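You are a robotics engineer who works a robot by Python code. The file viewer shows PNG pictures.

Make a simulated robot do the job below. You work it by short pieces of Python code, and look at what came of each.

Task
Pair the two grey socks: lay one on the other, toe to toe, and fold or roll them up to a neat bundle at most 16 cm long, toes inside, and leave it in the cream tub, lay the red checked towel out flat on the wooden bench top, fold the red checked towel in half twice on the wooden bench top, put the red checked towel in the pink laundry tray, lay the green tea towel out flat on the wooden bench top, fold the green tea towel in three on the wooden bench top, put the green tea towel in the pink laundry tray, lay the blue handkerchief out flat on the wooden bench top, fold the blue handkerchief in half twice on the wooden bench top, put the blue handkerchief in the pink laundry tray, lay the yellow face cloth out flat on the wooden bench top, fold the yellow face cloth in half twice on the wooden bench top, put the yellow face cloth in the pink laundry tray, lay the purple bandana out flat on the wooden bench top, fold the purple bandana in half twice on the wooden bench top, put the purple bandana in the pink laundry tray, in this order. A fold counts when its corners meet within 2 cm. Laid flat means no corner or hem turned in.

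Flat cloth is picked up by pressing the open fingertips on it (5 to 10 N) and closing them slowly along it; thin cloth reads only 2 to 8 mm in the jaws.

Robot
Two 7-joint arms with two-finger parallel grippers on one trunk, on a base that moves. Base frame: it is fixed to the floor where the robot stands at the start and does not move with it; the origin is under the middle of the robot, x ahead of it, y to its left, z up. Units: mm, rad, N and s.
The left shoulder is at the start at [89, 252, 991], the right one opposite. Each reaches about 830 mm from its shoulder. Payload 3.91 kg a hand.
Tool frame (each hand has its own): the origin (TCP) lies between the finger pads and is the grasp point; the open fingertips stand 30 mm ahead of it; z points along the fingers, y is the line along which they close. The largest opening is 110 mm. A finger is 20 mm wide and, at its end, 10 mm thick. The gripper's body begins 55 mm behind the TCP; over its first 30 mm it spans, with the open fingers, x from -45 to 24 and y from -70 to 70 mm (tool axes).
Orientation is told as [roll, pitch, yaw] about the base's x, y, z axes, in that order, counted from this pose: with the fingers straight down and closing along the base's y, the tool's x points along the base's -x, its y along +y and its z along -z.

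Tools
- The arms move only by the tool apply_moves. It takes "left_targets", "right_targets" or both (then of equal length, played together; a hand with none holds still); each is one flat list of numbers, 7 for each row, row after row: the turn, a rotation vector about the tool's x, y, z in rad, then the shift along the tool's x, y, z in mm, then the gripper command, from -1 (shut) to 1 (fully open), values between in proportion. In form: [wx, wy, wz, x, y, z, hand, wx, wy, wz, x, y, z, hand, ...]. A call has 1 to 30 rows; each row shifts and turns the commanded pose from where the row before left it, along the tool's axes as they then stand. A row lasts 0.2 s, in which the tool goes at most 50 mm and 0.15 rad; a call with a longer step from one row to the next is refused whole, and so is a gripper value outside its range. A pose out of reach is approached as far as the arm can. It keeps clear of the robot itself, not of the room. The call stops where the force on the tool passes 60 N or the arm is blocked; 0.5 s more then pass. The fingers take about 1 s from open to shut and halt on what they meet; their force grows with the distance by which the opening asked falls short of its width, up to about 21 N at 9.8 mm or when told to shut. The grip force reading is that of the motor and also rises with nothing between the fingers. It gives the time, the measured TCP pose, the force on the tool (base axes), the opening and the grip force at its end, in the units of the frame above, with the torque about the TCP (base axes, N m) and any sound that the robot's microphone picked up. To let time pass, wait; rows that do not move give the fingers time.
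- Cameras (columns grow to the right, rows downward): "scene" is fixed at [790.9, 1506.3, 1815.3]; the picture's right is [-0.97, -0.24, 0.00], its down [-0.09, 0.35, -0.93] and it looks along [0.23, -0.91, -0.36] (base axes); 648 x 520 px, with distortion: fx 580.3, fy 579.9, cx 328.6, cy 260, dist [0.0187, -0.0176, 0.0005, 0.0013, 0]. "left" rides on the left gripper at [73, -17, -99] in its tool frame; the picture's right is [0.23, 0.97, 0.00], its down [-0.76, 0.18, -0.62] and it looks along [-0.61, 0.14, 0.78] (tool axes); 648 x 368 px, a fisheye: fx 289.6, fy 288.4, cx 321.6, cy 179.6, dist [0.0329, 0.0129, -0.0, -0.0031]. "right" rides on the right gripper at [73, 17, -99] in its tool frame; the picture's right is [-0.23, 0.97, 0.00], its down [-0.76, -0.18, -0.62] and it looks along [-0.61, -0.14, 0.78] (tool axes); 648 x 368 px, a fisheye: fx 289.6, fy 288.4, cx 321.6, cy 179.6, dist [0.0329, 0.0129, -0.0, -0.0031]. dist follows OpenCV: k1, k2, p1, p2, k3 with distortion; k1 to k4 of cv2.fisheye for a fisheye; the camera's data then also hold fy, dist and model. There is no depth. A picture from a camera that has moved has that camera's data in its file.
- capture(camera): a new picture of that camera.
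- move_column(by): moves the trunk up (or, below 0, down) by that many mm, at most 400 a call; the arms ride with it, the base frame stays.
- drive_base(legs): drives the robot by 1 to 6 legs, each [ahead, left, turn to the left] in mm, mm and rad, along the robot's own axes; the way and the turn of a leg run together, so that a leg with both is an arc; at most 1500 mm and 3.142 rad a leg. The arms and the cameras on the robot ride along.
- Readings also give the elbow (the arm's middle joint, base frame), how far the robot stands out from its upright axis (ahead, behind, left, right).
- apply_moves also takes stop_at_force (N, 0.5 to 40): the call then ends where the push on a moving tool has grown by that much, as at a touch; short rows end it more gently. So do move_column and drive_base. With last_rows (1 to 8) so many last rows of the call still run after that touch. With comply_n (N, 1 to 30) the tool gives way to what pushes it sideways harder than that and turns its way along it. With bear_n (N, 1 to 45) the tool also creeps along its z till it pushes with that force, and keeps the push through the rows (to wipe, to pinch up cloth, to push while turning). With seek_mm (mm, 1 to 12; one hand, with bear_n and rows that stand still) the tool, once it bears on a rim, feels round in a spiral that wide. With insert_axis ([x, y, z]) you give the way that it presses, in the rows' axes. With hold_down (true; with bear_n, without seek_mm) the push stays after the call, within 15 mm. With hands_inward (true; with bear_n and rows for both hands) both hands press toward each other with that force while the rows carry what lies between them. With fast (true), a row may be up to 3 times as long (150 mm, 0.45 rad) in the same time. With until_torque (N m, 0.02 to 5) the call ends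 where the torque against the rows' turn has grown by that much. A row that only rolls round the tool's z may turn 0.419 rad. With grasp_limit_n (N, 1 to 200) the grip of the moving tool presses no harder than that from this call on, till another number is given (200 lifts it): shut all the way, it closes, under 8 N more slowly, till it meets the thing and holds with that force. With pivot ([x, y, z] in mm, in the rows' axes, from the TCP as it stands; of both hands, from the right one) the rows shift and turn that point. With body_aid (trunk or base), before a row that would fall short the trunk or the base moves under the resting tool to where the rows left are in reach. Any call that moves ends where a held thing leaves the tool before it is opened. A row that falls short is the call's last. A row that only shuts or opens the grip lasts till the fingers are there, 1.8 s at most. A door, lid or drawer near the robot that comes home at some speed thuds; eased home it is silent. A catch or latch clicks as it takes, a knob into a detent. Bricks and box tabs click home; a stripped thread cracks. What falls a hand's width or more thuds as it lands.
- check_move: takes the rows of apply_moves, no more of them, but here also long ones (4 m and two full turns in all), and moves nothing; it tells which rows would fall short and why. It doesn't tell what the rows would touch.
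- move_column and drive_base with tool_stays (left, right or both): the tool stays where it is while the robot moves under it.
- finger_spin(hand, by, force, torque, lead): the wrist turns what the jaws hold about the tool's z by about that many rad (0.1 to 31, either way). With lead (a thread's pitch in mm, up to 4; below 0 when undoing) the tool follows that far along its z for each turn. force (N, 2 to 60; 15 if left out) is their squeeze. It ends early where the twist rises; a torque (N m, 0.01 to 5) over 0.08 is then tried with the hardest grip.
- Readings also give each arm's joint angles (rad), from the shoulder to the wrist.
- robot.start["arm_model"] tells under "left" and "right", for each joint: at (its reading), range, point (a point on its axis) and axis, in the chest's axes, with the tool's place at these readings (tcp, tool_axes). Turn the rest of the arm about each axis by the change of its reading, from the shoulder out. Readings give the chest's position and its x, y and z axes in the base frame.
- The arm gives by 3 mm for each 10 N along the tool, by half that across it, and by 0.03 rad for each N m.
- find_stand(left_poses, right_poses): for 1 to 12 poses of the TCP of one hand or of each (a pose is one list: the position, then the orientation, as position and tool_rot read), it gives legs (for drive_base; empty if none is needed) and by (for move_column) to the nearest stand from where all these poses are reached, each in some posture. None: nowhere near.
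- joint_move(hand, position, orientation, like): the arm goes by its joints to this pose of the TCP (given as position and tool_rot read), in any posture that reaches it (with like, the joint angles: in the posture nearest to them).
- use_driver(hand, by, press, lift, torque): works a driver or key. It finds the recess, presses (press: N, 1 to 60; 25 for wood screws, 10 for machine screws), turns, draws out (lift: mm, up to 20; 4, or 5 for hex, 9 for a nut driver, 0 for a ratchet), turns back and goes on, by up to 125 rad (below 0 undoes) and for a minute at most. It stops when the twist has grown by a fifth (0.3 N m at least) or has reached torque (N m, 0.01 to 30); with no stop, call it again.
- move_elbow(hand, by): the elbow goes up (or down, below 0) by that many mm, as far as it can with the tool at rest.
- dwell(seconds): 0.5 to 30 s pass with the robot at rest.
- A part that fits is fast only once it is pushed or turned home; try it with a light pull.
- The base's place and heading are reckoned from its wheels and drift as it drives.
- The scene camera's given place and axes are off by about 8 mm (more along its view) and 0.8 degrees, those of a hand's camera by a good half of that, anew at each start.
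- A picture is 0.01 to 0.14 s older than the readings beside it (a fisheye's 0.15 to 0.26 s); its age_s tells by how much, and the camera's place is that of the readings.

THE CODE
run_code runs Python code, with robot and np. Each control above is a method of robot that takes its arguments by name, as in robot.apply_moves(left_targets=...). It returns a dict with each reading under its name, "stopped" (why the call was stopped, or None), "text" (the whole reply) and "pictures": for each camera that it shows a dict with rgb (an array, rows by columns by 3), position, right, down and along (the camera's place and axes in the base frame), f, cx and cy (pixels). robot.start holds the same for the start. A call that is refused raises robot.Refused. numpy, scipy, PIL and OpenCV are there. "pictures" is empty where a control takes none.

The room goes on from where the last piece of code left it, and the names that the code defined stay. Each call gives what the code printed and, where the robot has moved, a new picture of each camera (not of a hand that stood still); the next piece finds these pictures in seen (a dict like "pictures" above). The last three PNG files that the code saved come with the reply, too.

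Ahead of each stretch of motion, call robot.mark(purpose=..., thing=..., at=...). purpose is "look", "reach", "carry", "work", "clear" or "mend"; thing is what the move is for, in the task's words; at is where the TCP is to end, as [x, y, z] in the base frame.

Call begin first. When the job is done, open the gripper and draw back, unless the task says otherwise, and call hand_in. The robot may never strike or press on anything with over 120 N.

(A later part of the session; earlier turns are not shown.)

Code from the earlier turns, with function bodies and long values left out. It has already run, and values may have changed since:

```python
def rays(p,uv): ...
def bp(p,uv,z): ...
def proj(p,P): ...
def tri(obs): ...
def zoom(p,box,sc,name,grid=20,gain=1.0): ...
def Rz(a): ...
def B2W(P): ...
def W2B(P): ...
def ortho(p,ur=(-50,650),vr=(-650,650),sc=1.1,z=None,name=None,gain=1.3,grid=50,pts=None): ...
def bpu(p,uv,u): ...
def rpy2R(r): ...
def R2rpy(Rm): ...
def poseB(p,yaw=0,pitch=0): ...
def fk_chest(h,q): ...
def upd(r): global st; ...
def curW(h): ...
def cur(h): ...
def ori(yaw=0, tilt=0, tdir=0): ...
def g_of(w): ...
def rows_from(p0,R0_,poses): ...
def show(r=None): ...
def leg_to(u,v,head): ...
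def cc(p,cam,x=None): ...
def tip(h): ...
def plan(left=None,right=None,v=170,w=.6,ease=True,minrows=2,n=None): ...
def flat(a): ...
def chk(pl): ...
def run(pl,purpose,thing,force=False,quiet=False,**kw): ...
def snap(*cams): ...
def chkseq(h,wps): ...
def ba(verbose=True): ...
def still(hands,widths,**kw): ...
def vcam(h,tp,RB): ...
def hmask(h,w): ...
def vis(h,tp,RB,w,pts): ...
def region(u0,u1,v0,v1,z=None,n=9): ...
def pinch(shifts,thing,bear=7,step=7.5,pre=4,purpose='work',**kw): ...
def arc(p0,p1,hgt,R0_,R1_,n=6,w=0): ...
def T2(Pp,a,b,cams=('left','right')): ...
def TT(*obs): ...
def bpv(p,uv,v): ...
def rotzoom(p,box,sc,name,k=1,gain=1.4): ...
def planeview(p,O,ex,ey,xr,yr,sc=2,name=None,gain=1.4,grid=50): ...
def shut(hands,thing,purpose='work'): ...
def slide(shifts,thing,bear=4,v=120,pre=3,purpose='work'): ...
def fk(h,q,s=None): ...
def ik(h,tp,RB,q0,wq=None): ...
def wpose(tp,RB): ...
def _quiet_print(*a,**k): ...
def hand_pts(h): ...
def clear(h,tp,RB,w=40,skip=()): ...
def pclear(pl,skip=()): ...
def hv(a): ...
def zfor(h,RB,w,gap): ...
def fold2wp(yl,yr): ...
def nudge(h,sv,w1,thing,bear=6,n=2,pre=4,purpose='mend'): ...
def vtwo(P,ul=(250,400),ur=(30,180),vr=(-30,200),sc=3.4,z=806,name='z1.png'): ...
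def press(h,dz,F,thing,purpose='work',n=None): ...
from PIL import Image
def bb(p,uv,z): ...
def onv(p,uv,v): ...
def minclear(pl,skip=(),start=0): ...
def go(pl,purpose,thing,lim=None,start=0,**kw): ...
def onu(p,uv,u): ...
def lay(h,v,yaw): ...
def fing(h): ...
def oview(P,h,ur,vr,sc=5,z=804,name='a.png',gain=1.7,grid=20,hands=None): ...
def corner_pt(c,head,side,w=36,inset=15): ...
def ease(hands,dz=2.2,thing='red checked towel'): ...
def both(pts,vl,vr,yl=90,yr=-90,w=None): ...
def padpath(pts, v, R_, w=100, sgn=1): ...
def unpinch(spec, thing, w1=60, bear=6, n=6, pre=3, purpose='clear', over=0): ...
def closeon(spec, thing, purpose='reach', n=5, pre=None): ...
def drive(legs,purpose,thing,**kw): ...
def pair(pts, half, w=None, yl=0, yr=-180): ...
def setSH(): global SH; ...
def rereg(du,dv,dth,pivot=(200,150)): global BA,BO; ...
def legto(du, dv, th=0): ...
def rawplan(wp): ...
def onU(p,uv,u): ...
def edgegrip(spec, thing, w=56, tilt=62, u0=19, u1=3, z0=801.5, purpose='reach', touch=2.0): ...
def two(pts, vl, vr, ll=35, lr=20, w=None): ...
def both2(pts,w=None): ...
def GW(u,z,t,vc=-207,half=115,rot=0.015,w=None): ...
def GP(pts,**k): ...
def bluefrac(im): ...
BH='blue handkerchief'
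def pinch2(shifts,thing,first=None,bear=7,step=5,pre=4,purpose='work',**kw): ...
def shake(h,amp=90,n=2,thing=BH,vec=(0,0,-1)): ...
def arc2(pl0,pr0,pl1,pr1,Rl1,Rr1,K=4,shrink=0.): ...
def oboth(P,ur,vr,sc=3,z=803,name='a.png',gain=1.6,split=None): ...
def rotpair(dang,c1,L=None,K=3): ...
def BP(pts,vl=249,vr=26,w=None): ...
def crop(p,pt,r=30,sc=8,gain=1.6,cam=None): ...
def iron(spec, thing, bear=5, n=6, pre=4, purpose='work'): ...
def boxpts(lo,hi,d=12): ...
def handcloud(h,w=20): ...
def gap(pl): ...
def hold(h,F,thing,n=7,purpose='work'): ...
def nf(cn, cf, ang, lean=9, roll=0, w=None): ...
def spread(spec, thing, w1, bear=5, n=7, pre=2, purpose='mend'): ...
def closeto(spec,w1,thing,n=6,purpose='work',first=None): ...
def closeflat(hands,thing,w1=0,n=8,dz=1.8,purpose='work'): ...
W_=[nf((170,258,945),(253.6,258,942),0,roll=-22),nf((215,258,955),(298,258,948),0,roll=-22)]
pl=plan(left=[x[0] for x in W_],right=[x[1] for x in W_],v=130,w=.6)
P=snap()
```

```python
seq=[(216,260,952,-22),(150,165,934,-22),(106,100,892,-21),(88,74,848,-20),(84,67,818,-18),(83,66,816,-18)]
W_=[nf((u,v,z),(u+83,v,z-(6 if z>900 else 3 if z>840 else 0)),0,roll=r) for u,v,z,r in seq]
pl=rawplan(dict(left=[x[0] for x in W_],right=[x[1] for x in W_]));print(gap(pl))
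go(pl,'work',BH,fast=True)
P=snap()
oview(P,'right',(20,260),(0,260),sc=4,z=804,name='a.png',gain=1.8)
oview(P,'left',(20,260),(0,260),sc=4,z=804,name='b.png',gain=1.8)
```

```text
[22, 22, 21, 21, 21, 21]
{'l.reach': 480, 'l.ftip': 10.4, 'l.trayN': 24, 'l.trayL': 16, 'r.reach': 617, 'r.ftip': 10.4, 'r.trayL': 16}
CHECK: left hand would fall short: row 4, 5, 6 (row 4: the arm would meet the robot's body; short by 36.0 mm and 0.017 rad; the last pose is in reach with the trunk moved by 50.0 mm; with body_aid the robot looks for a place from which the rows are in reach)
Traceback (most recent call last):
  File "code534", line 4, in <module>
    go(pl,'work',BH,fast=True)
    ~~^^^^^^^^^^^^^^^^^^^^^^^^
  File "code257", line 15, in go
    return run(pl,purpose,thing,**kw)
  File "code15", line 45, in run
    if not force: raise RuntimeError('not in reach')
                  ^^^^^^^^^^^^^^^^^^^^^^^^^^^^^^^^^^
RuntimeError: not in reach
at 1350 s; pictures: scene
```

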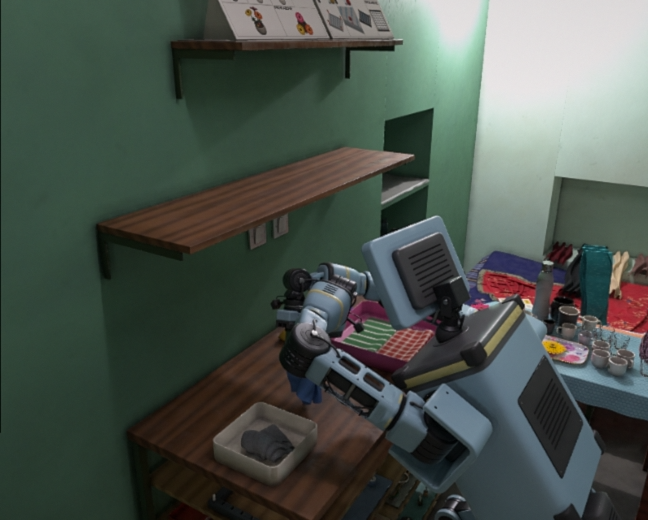

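```python
for uf,rr_ in((108,-14),(118,-14),(128,-14),(140,-12)):
    d=216-uf
    seq=[(216,260,952,-22),(216-.5*d,168,934,-21),(216-.83*d,106,892,-19),(216-.96*d,82,848,rr_-2),(uf+1,75,818,rr_),(uf,74,815,rr_)]
    W_=[nf((u,v,z),(u+83,v,z-(6 if z>900 else 3 if z>840 else 0)),0,roll=r) for u,v,z,r in seq]
    pl=rawplan(dict(left=[x[0] for x in W_],right=[x[1] for x in W_]));t=chk(pl);print(uf,t[:150])
    if t.strip()=='every row is in reach':
        go(pl,'work',BH,fast=True)
        P=snap()
        oview(P,'right',(40,280),(0,260),sc=4,z=804,name='a.png',gain=1.8)
        oview(P,'left',(40,280),(0,260),sc=4,z=804,name='b.png',gain=1.8)
        break
```

```text
108 every row is in reach
{'l.reach': 481, 'l.ftip': 10.1, 'l.trayN': 47, 'l.trayL': 28, 'r.reach': 617, 'r.ftip': 10.1, 'r.trayL': 28}
rows 6
t 1351.7 stopped: None
left: tcp[102.1  66.9 843.3] tip[106.7  74.2 814.6] z[ 0.16  0.24 -0.96] y[0.   0.97 0.25] w=3.9 gf=6.5 F=[0.4, -0.1, 1.4] q=[ 2.44 -0.16 -1.66  1.69 -1.44  1.69 -1.35] el=[ 116.  324. 1067.]
right: tcp[195.8  68.5 845. ] tip[191.3  75.9 816.3] z[-0.15  0.24 -0.96] y[ 0.   -0.97 -0.25] w=2.2 gf=21.6 F=[-0.4, 0.4, 3.3] q=[ 2.39  0.6  -1.71  1.84 -1.2   1.32  1.19] el=[  98. -261. 1042.]
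at 1352 s; pictures: scene, right, left, a.png, b.png
```

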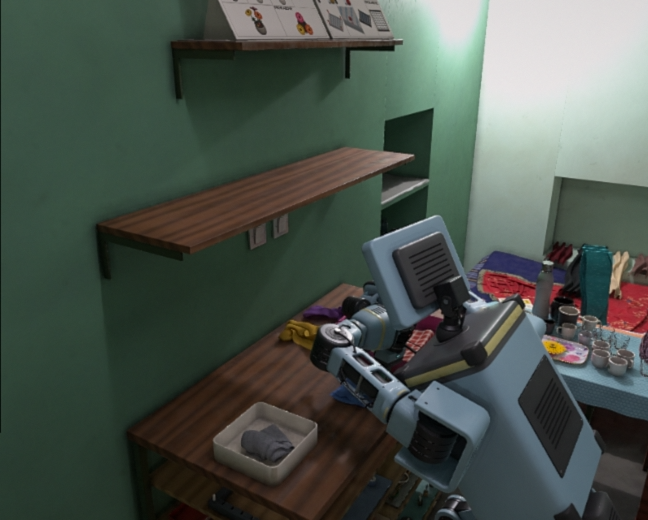

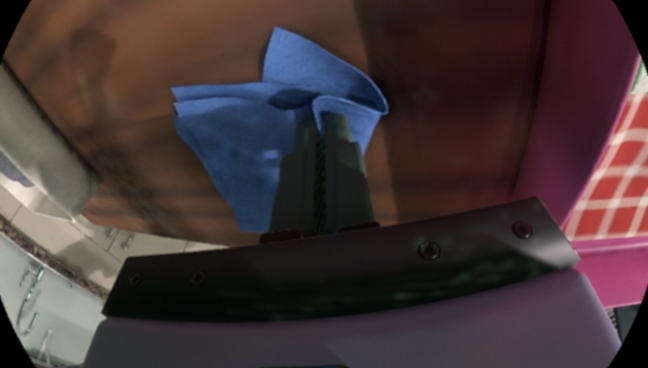

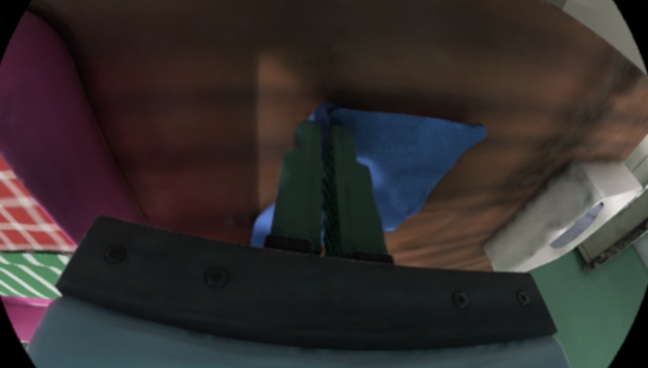

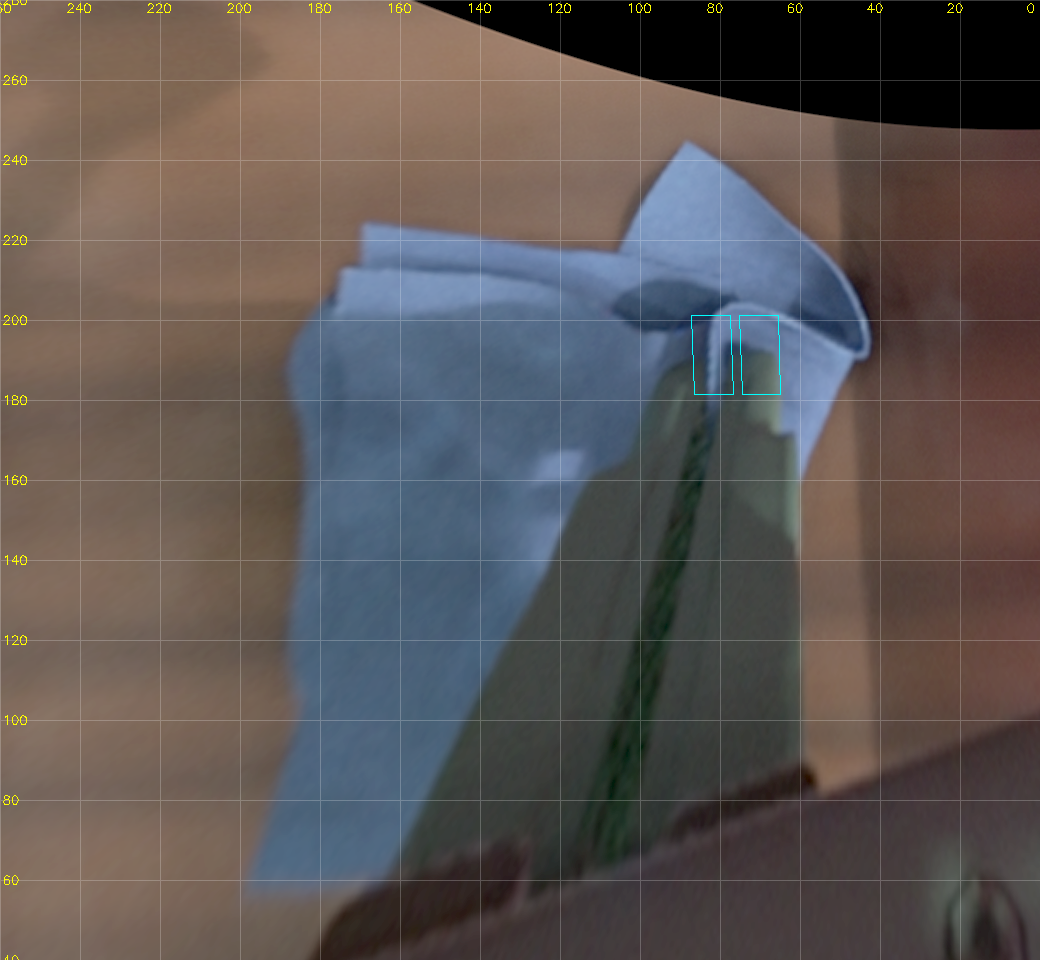

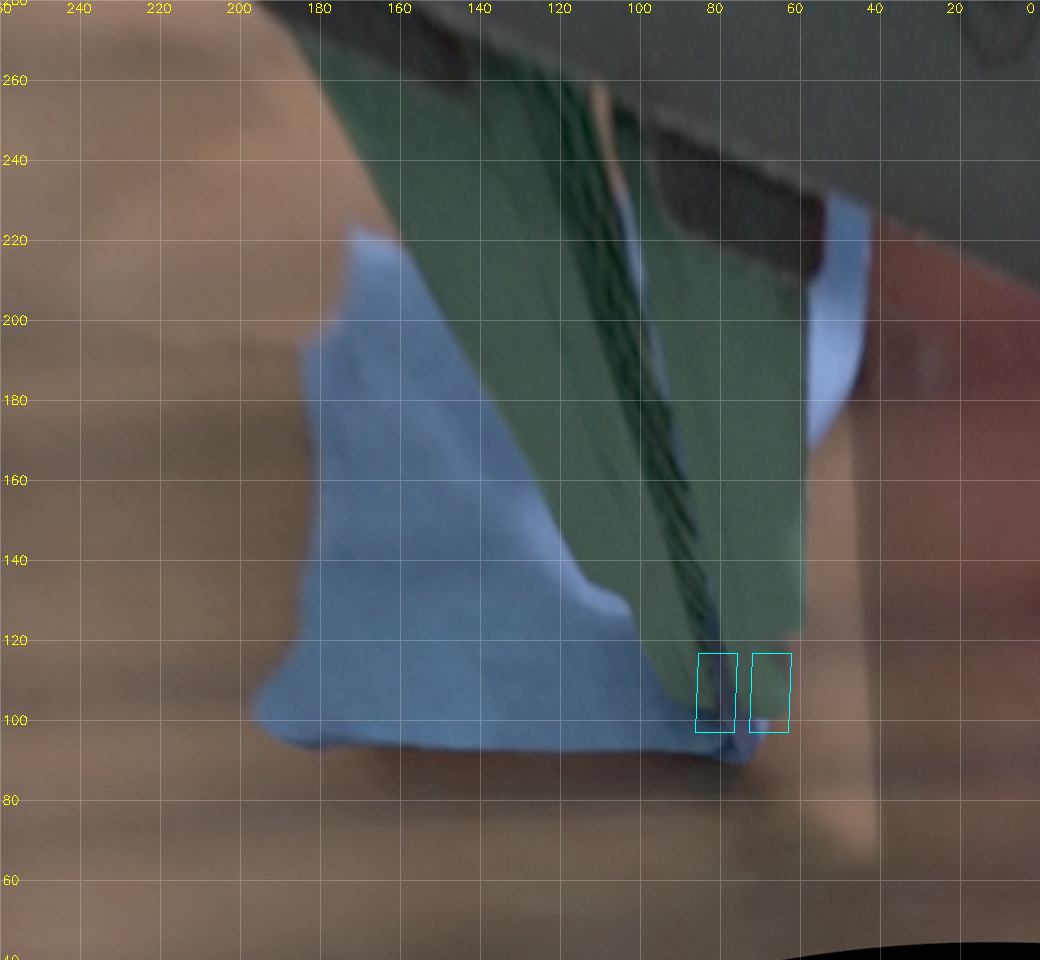

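```python
W_=[nf((125,100,875),(208,100,875),0,roll=-14),nf((175,190,948),(258,190,945),0,roll=-18),nf((222,282,955),(305,282,950),0,roll=-22)]
pl=plan(left=[x[0] for x in W_],right=[x[1] for x in W_],v=170,w=.6);print(gap(pl))
go(pl,'mend',BH,lim=dict(reach=640))
P=snap()
zoom(P['left'],(180,0,400,230),4,'a.png',gain=1.6);zoom(P['right'],(260,0,460,230),4,'b.png',gain=1.6)
zoom(P['scene'],(240,320,360,430),8,'c.png',gain=1.5)
```

```text
[21, 21, 21, 20, 20, 21, 21, 21, 21, 21, 21]
{'l.reach': 471, 'l.ftip': 18.2, 'l.trayN': 52, 'l.trayL': 35, 'r.reach': 633, 'r.ftip': 19.7, 'r.trayL': 37}
CHECK: right hand would fall short: row 11 (row 11: the arm would meet the robot's body; short by 9.0 mm and 0.0 rad; no clear posture reaches the last pose from here; it does with the base 100.0 mm ahead and 0.0 to the left; it does with the tool turned by [0.14, -0.192, -0.105] rad about the base axes; with body_aid the robot looks for a place from which the rows are in reach)
Traceback (most recent call last):
  File "code536", line 3, in <module>
    go(pl,'mend',BH,lim=dict(reach=640))
    ~~^^^^^^^^^^^^^^^^^^^^^^^^^^^^^^^^^^
  File "code257", line 15, in go
    return run(pl,purpose,thing,**kw)
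  File "code15", line 45, in run
    if not force: raise RuntimeError('not in reach')
                  ^^^^^^^^^^^^^^^^^^^^^^^^^^^^^^^^^^
RuntimeError: not in reach
at 1352 s; pictures: scene
```

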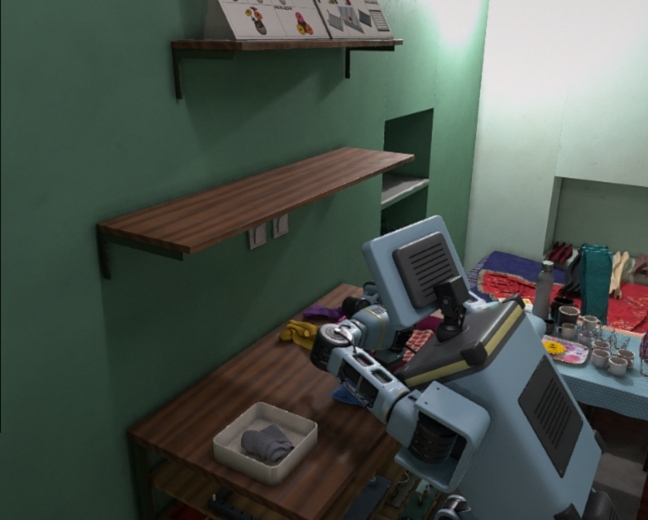

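```python
W_=[nf((125,100,875),(208,100,875),0,roll=-14),nf((175,190,948),(258,190,945),0,roll=-18),nf((216,268,955),(299,268,950),0,roll=-22)]
pl=plan(left=[x[0] for x in W_],right=[x[1] for x in W_],v=170,w=.6);print(gap(pl))
go(pl,'mend',BH,lim=dict(reach=640))
P=snap()
zoom(P['left'],(180,0,400,230),4,'a.png',gain=1.6);zoom(P['right'],(260,0,460,230),4,'b.png',gain=1.6)
zoom(P['scene'],(240,320,360,430),8,'c.png',gain=1.5)
```

```text
[21, 21, 21, 20, 21, 21, 21, 21, 21, 21]
{'l.reach': 471, 'l.ftip': 18.8, 'l.trayN': 53, 'l.trayL': 36, 'r.reach': 621, 'r.ftip': 20.3, 'r.trayL': 38}
rows 10
t 1354.3 stopped: None
left: tcp[208.7 255.9 982.8] tip[213.5 266.7 955.2] z[ 0.16  0.36 -0.92] y[0.   0.93 0.37] w=3.8 gf=6.8 F=[1.0, -0.4, 0.7] q=[ 2.68  0.32 -1.64  1.71 -1.36  1.92 -1.86] el=[  90.  485. 1138.]
right: tcp[304.9 256.7 973.2] tip[300.2 267.7 945.7] z[-0.16  0.36 -0.92] y[ 0.   -0.93 -0.37] w=2.2 gf=21.1 F=[0.1, 0.3, 0.8] q=[ 2.48 -0.13 -1.54  0.71 -1.02  1.58  0.88] el=[ 122.  -22. 1083.]
at 1355 s; pictures: scene, right, left, a.png, b.png, c.png
```

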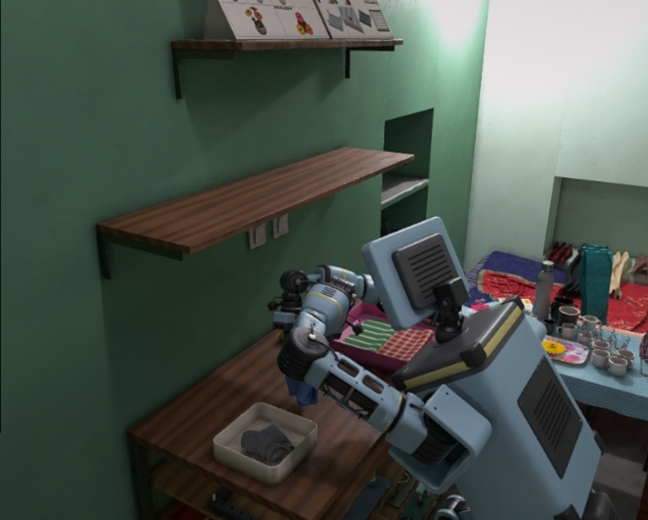

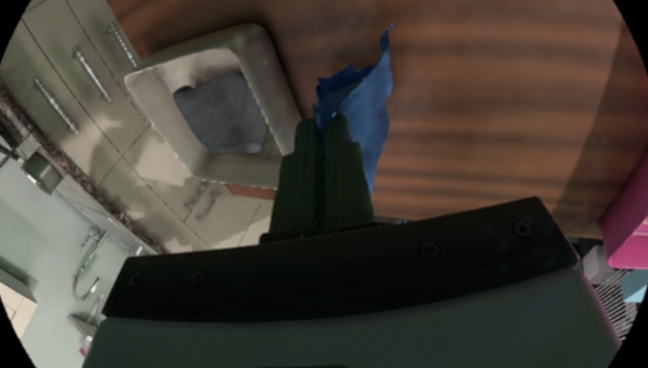

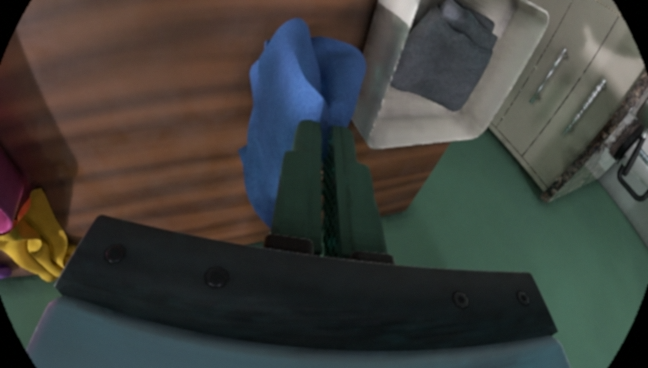

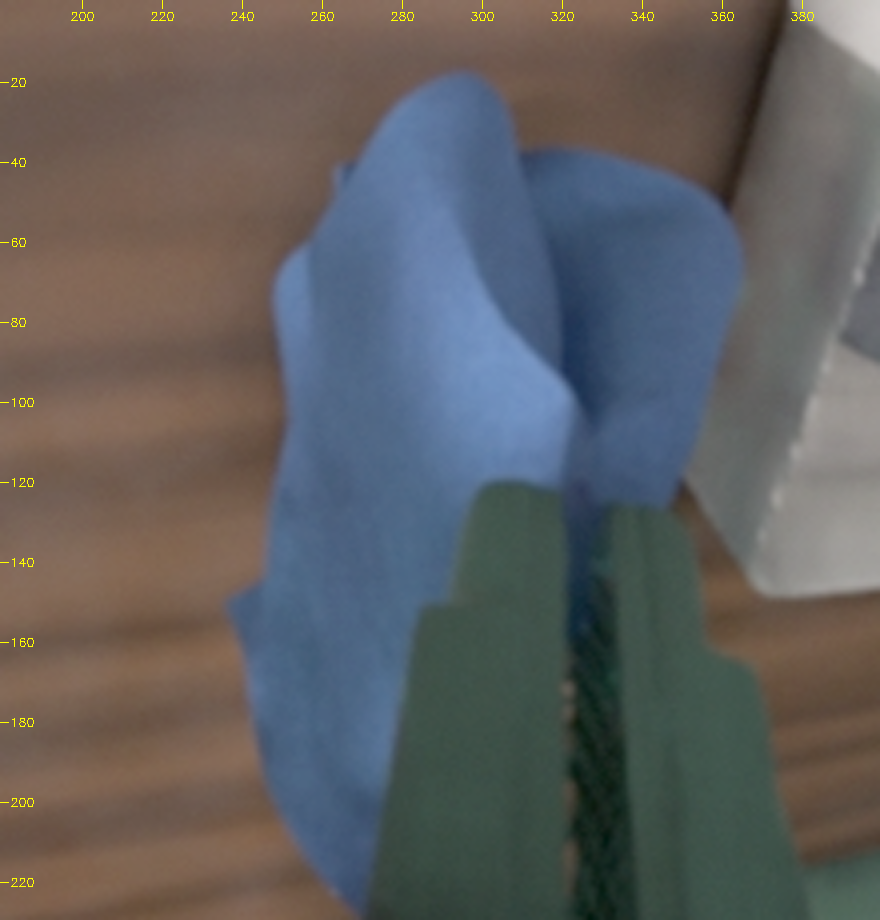

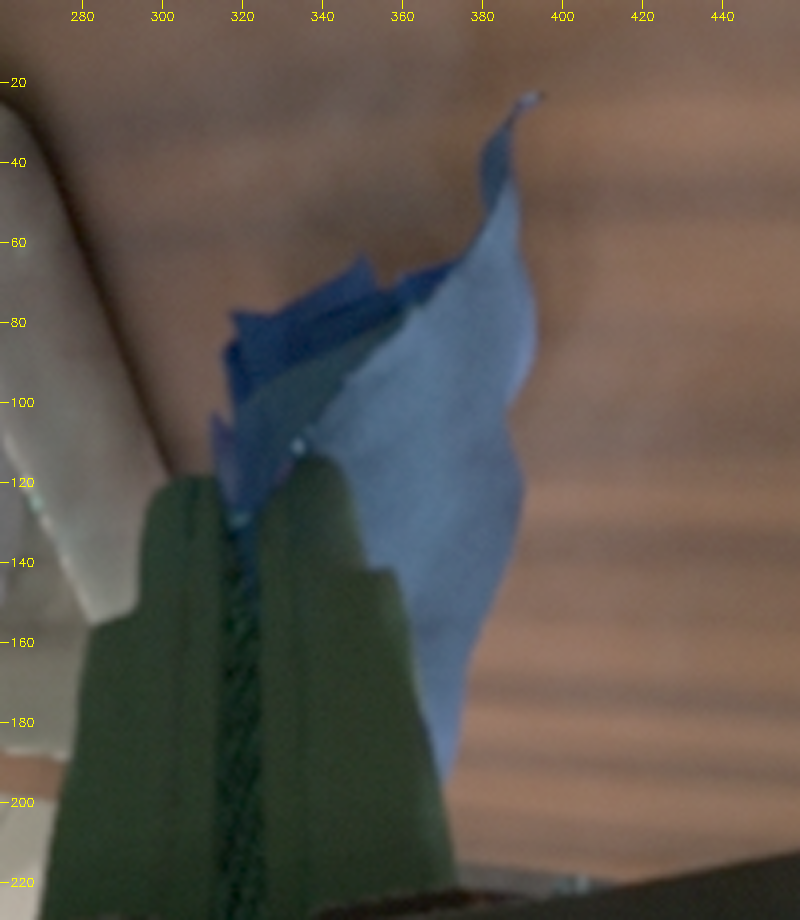

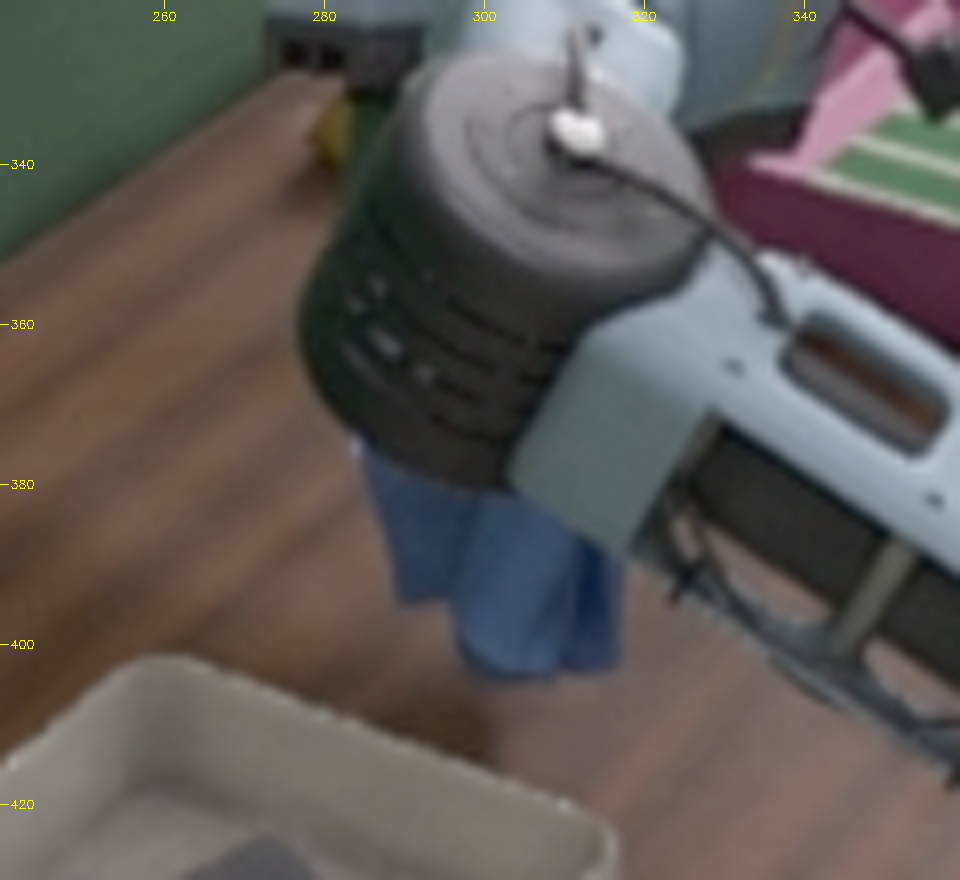

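```python
print(TT((P['left'],'left',(237,150)),(P['right'],'right',(395,23))))
print(TT((P['left'],'left',(249,70)),(P['right'],'right',(393,78))))
for cam,pts in(('left',[(296,18),(263,42),(364,62)]),('right',[(350,64),(318,78),(360,68)])):
    print(cam,[(bb(cc(P[cam],cam),uv,845)[:2].tolist(),bb(cc(P[cam],cam),uv,820)[:2].tolist()) for uv in pts])
```

```text
(array([320., 244., 846.]), [0.1, 0.1])
(array([253., 257., 810.]), [0.7, 0.7])
left [([189.0, 282.0], [197.0, 290.0]), ([210.0, 259.0], [220.0, 265.0]), ([223.0, 351.0], [235.0, 368.0])]
right [([286.0, 283.0], [274.0, 292.0]), ([274.0, 314.0], [259.0, 327.0]), ([283.0, 275.0], [269.0, 283.0])]
at 1355 s; pictures: none, as the robot has not moved
```

```python
seq=[(209,261,943,936,-22),(201,252,930,923,-22),(195,245,920,913,-22),(195,245,919,912,-22),(195,245,919,912,-22),(148,140,897,890,-20),(121,82,860,855,-16),(112,65,830,828,-13),(109,60,814,814,-11)]
W_=[nf((u,v,z),(u+84,v,zf),0,roll=r) for u,v,z,zf,r in seq]
pl=rawplan(dict(left=[x[0] for x in W_],right=[x[1] for x in W_]));print(gap(pl))
go(pl,'mend',BH,fast=True)
P=snap()
oview(P,'right',(40,280),(0,260),sc=4,z=804,name='a.png',gain=1.8)
oview(P,'left',(40,280),(0,260),sc=4,z=804,name='b.png',gain=1.8)
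```

```text
[23, 23, 23, 23, 23, 23, 22, 22, 22]
{'l.reach': 483, 'l.ftip': 9.6, 'l.trayN': 42, 'l.trayL': 24, 'r.reach': 610, 'r.ftip': 9.6, 'r.trayL': 24}
rows 9
t 1358.0 stopped: None
left: tcp[105.   56.3 843.1] tip[109.8  62.1 814.1] z[ 0.16  0.19 -0.97] y[-0.    0.98  0.2 ] w=4.2 gf=7.2 F=[0.2, 0.3, 2.0] q=[ 2.41 -0.17 -1.63  1.68 -1.49  1.69 -1.34] el=[ 117.  325. 1054.]
right: tcp[196.5  55.  844.3] tip[191.7  60.8 815.3] z[-0.16  0.19 -0.97] y[-0.   -0.98 -0.2 ] w=2.2 gf=20.4 F=[0.1, -0.1, 4.3] q=[ 2.42  0.6  -1.73  1.83 -1.19  1.37  1.18] el=[  96. -261. 1045.]
at 1358 s; pictures: scene, right, left, a.png, b.png
```

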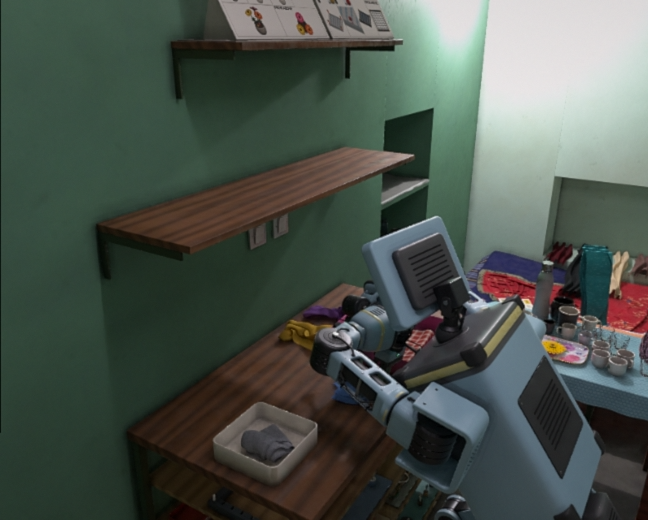

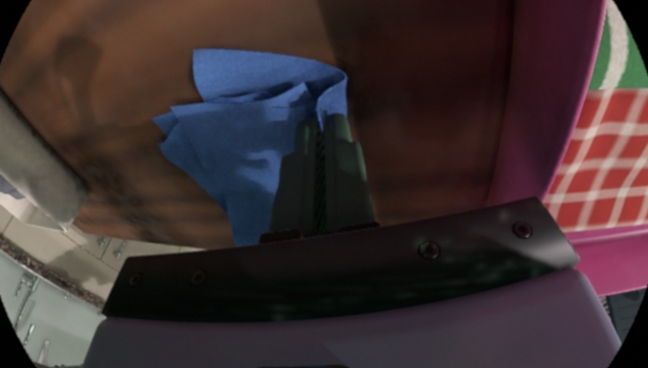

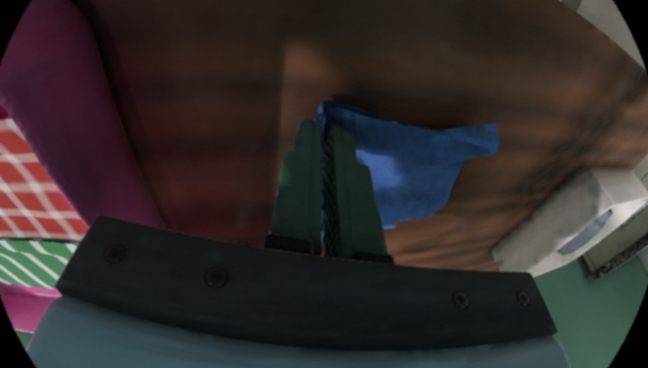

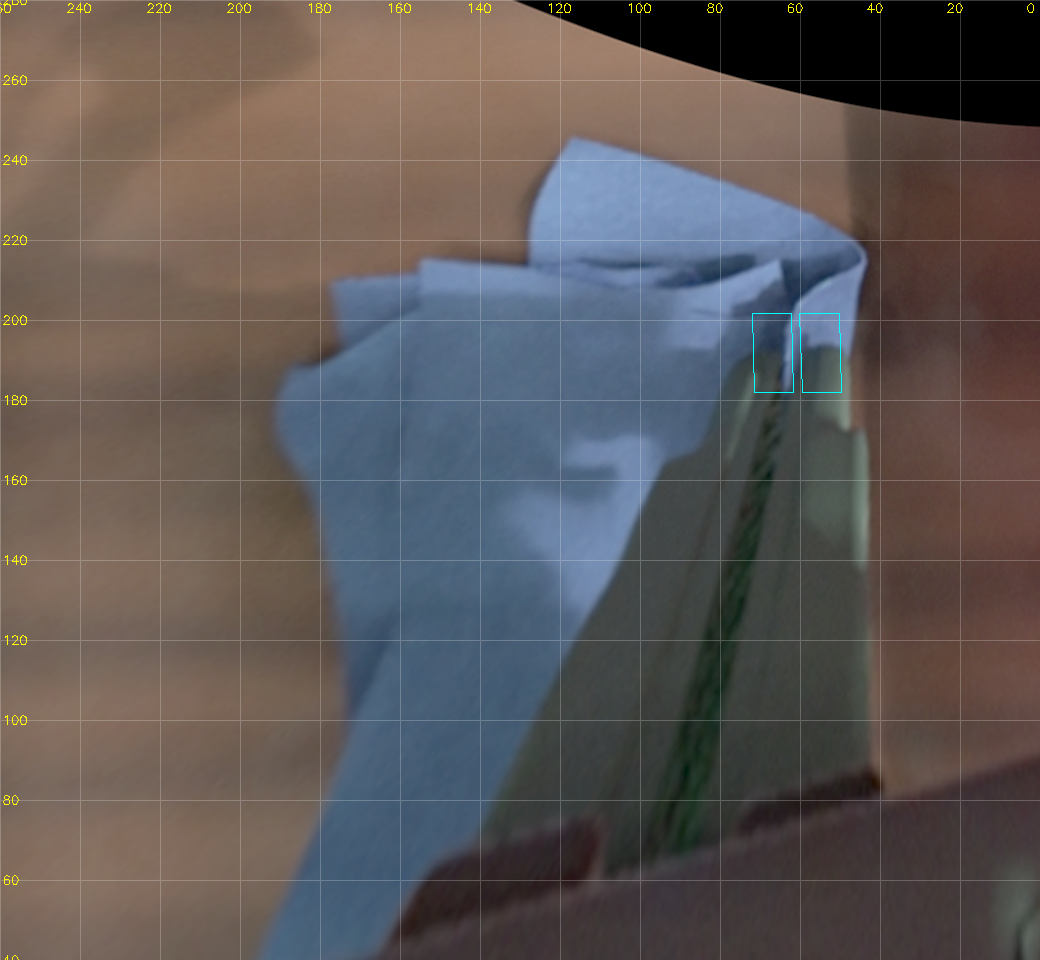

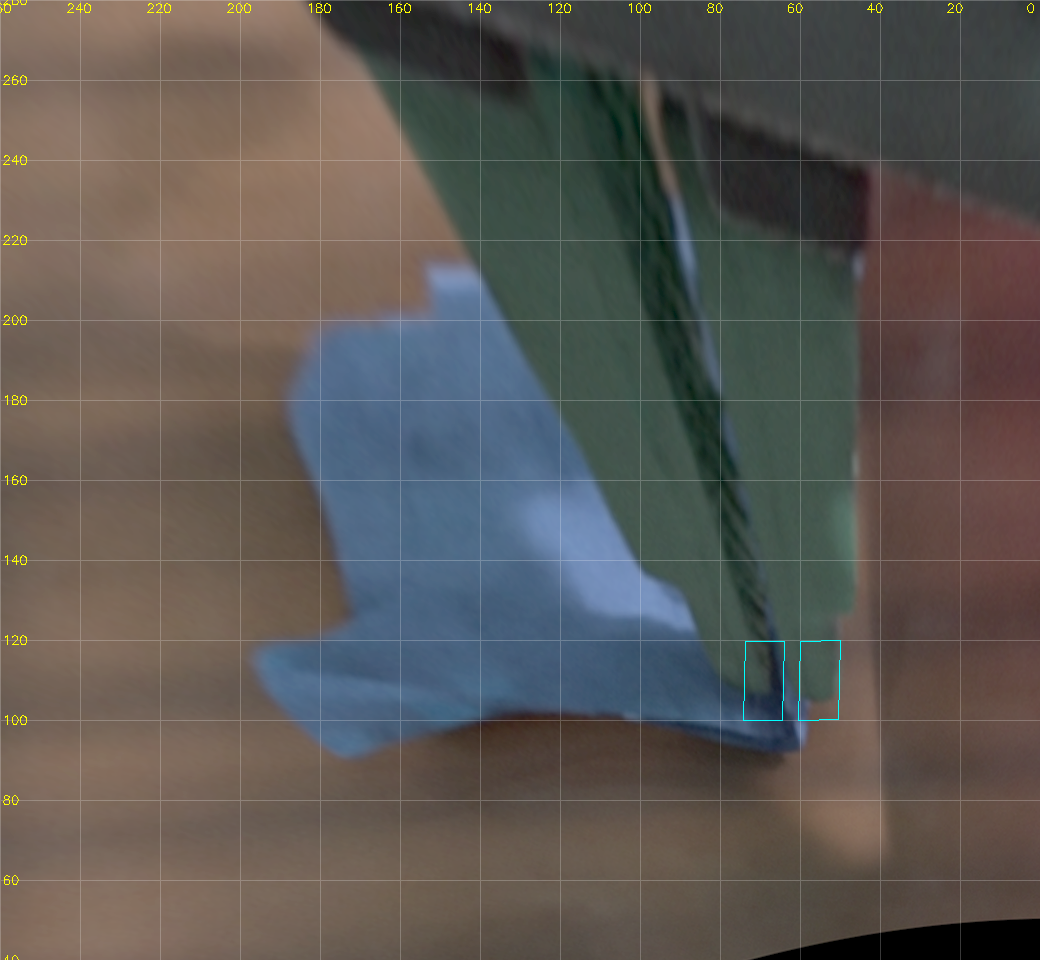

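```python
pl=plan(left=[((109,62,817),None,24),((100,80,860),ori(10,9,0),30),((110,230,930),ori(70,5,0),40)],v=170,w=.9);print(gap(pl))
go(pl,'mend',BH,quiet=True)
pl=plan(right=[((200,85,900),ori(-180,5,180),None),((225,130,1020),ori(-180,0,0),None),((240,150,1100),ori(-180,8,0),None)],left=[((110,270,950),ori(85,5,0),44),((120,310,980),ori(90,8,0),48),((130,330,990),ori(90,10,0),48)],v=200);print(gap(pl))
go(pl,'mend',BH)
P=snap()
zoom(P['scene'],(260,260,420,420),6,'c.png',gain=1.5)
```

```text
[20, 20, 21, 27, 22, 17, 18, 28, 38, 52, 72, 86, 86]
{'l.trayN': 44, 'l.reach': 473, 'l.ftip': 9.2, 'l.trayL': 24}
[78, 60, 39, 30, 22, 20, 22, 24, 29, 33]
{'l.reach': 374, 'r.reach': 576, 'r.shelf': 57, 'r.ftip': 20.2, 'r.trayL': 36}
rows 10
t 1363.6 stopped: None
left: tcp[ 126.2  332.3 1019.4] tip[131.4 332.4 989.8] z[ 0.17  0.   -0.99] y[-0.99 -0.   -0.17] w=48.0 gf=0.0 F=[0.2, -1.3, -0.2] q=[ 2.66  0.77 -1.36  2.11 -1.18  1.81 -0.18] el=[  26.  620. 1107.]
right: tcp[ 235.8  152.5 1130.8] tip[ 240.   152.3 1101.1] z[ 0.14 -0.01 -0.99] y[ 0.01 -1.    0.01] w=2.2 gf=20.8 F=[0.2, 0.3, 1.1] q=[ 2.88  0.09 -1.56  1.1  -1.11  1.85  1.09] el=[  68.  -93. 1199.]
at 1364 s; pictures: scene, right, left, c.png
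```

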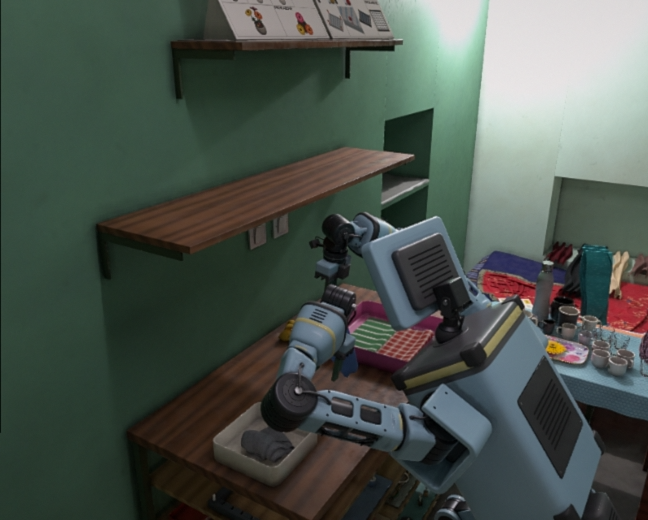

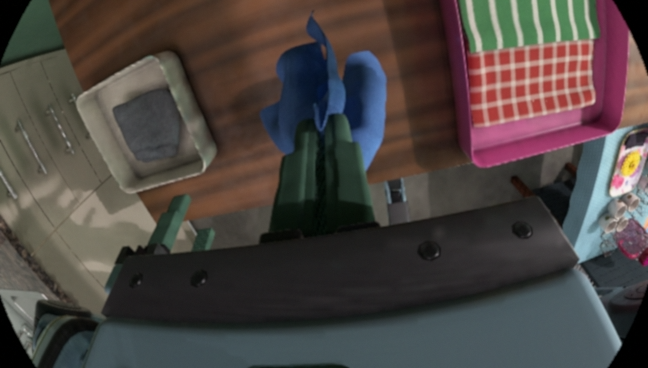

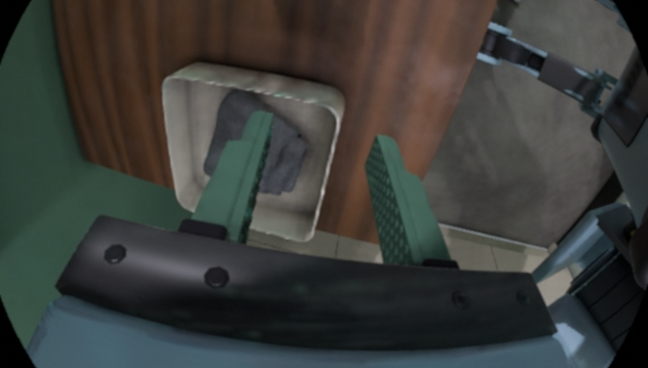

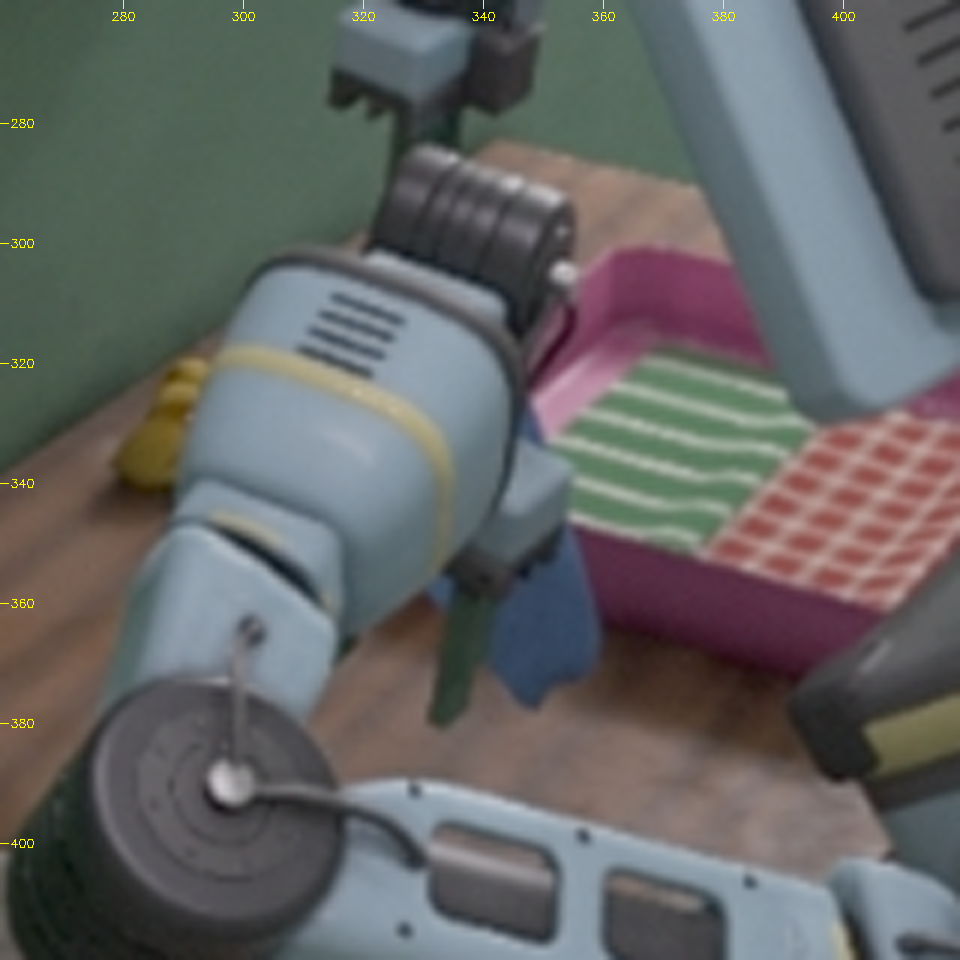

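```python
drive([legto(-290,0)],'mend',BH)
pl=plan(right=[((-55,152,1000),ori(-180,15,0),None),((-45,152,905),ori(-180,25,0),None),((40,152,862),ori(-180,33,0),None),((130,152,850),ori(-180,38,0),None),((215,152,838),ori(-180,42,0),None)],
        left=[((-120,320,985),ori(90,20,0),48),((-90,310,960),ori(90,28,0),48),((-60,290,930),ori(90,35,0),48),((-40,270,905),ori(90,42,0),48),((-35,250,880),ori(90,48,0),48)],v=150);print(gap(pl),chk(pl))
P=snap()
Image.fromarray(P['right']['rgb']).resize((1296,736)).save('a.png')
ortho(cc(P['right'],'right'),(-60,420),(-420,560),1.2,z=802,name='b.png');
```

```text
base offset [-285.5    0.3] heading 0.007 dz -1
t 1366.5 stopped: None
left: tcp[-156.5  330.2 1019.8] tip[-151.3  330.2  990.3] z[ 0.17  0.   -0.98] y[-0.98  0.   -0.17] w=48.0 gf=0.1 F=[-0.2, 0.2, -0.7] q=[ 2.66  0.77 -1.36  2.11 -1.18  1.81 -0.18] el=[-256.  616. 1110.]
right: tcp[ -46.6  150.2 1130.3] tip[ -42.5  150.1 1100.6] z[ 0.14 -0.   -0.99] y[-0. -1.  0.] w=2.2 gf=21.4 F=[-0.8, 1.2, 0.2] q=[ 2.88  0.09 -1.57  1.1  -1.11  1.85  1.09] el=[-216.  -98. 1203.]
[25, 13, 9, 5, 12, 13, 18, 15, 9, 2, 3, 1, 6, 4, 21, 46, 67, 75] every row is in reach
at 1367 s; pictures: scene, right, left, a.png, b.png
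```

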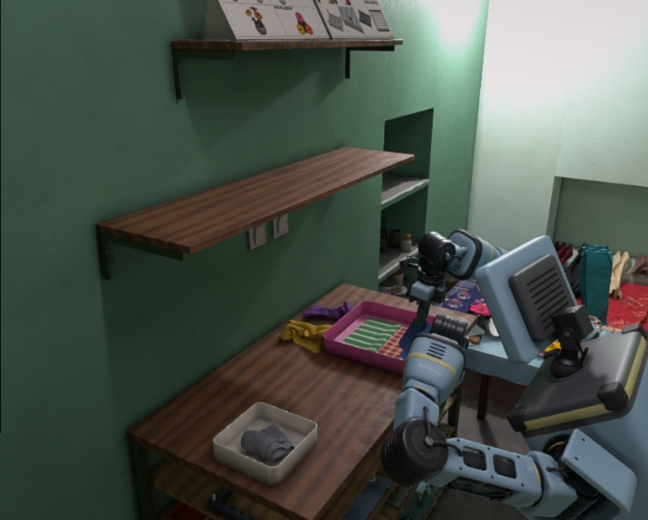

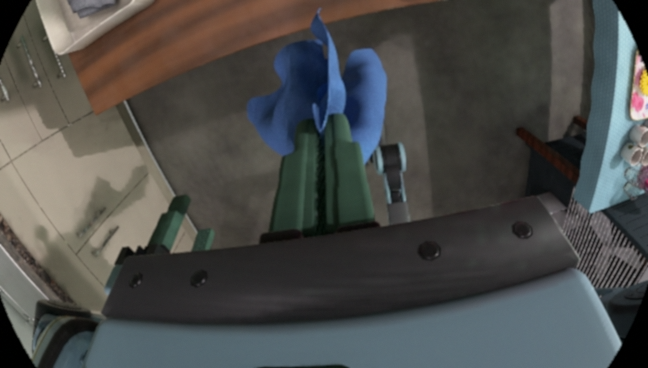

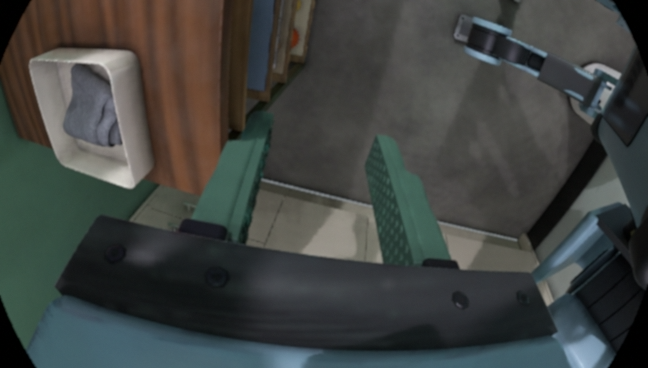

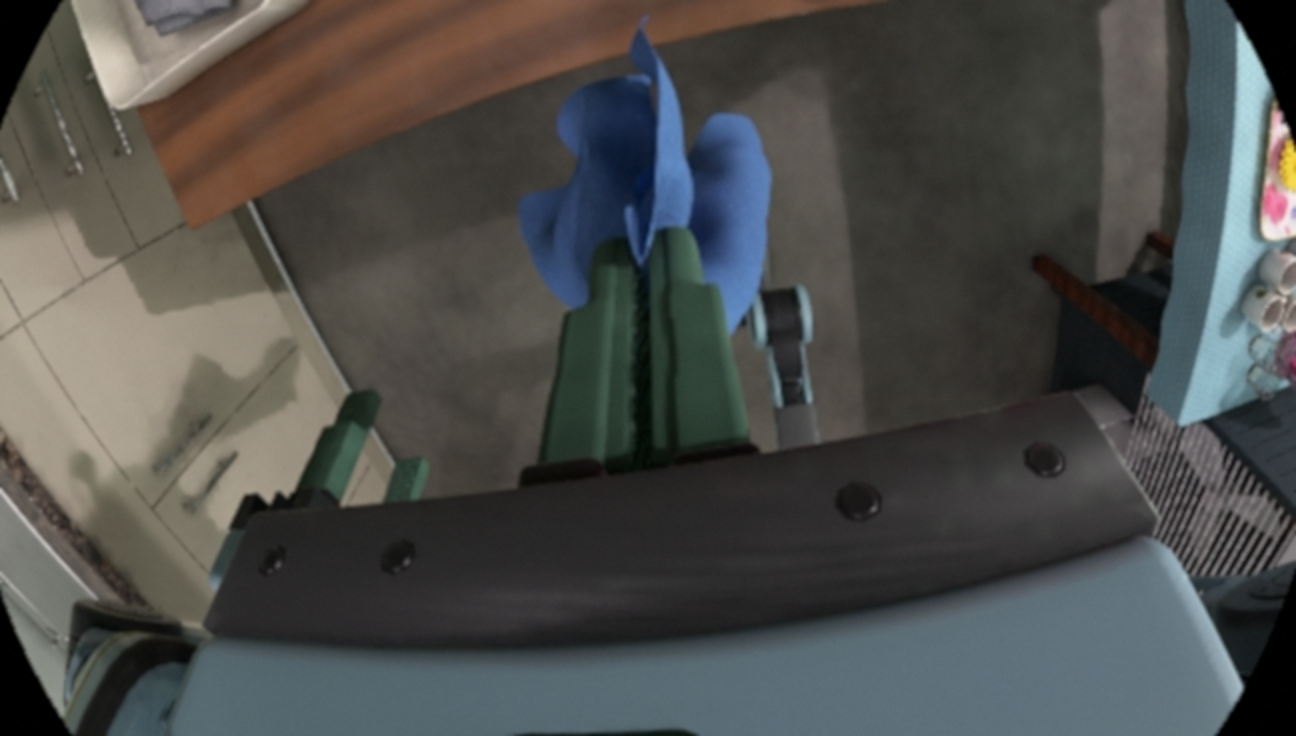

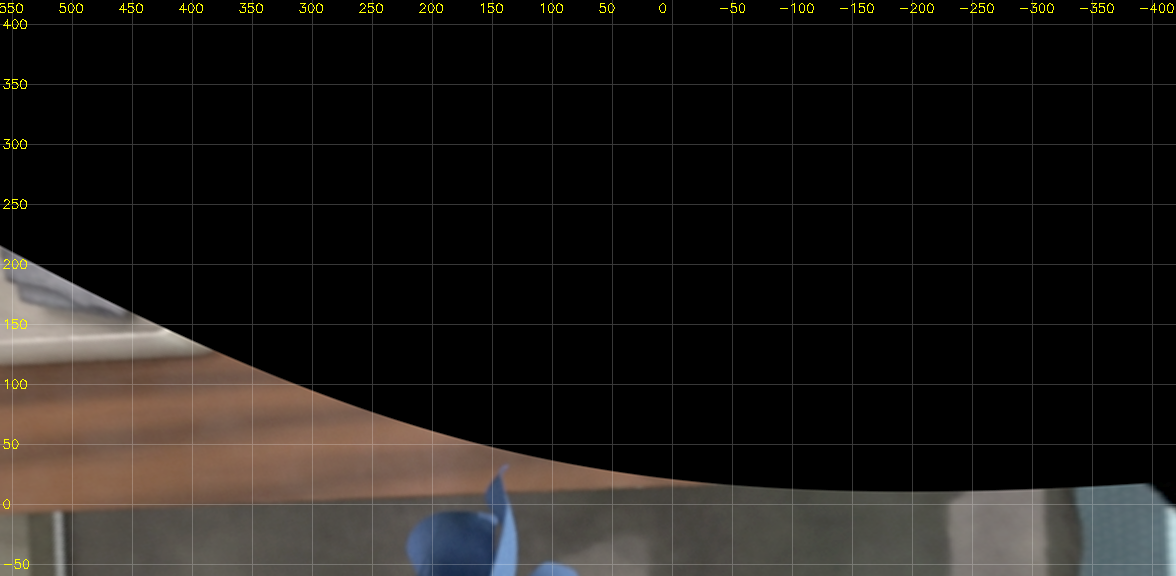

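```python
pl=plan(right=[((-52,140,1000),ori(-180,15,0),None),((-45,135,905),ori(-180,25,0),None),((40,135,862),ori(-180,33,0),None),((130,135,850),ori(-180,38,0),None),((215,135,838),ori(-180,42,0),None)],
        left=[((-140,365,980),ori(90,16,0),48),((-125,370,960),ori(90,22,0),48),((-110,365,940),ori(90,28,0),48),((-95,335,915),ori(90,36,0),48),((-60,225,865),ori(90,48,0),48)],v=150);g=gap(pl);print(g)
if min(g)>18:
    go(pl,'mend',BH)
    P=snap()
    oview(P,'left',(-80,240),(0,300),sc=3,z=802,name='a.png',gain=1.8)
```

```text
[30, 35, 47, 58, 65, 78, 88, 92, 91, 89, 87, 85, 83, 85, 86, 88, 93, 99, 97]
{'l.reach': 365, 'l.ftip': 38.7, 'r.reach': 590, 'r.ftip': 30.3}
rows 19
t 1375.6 stopped: None
left: tcp[-84.8 225.8 883.6] tip[-62.6 225.8 863.4] z[ 0.74 -0.   -0.67] y[-0.67  0.   -0.74] w=48.0 gf=0.1 F=[0.1, 0.1, 1.1] q=[ 2.38  0.46 -1.65  2.32 -2.26  1.69  0.25] el=[-175.  527. 1042.]
right: tcp[196.5 131.6 861.3] tip[216.5 131.7 839. ] z[ 0.67  0.   -0.74] y[ 0. -1. -0.] w=2.2 gf=20.7 F=[0.6, 0.4, -0.9] q=[ 2.34  0.06 -1.79  0.98 -1.98  1.06  1.11] el=[-144.  -92. 1027.]
at 1376 s; pictures: scene, right, left, a.png
```

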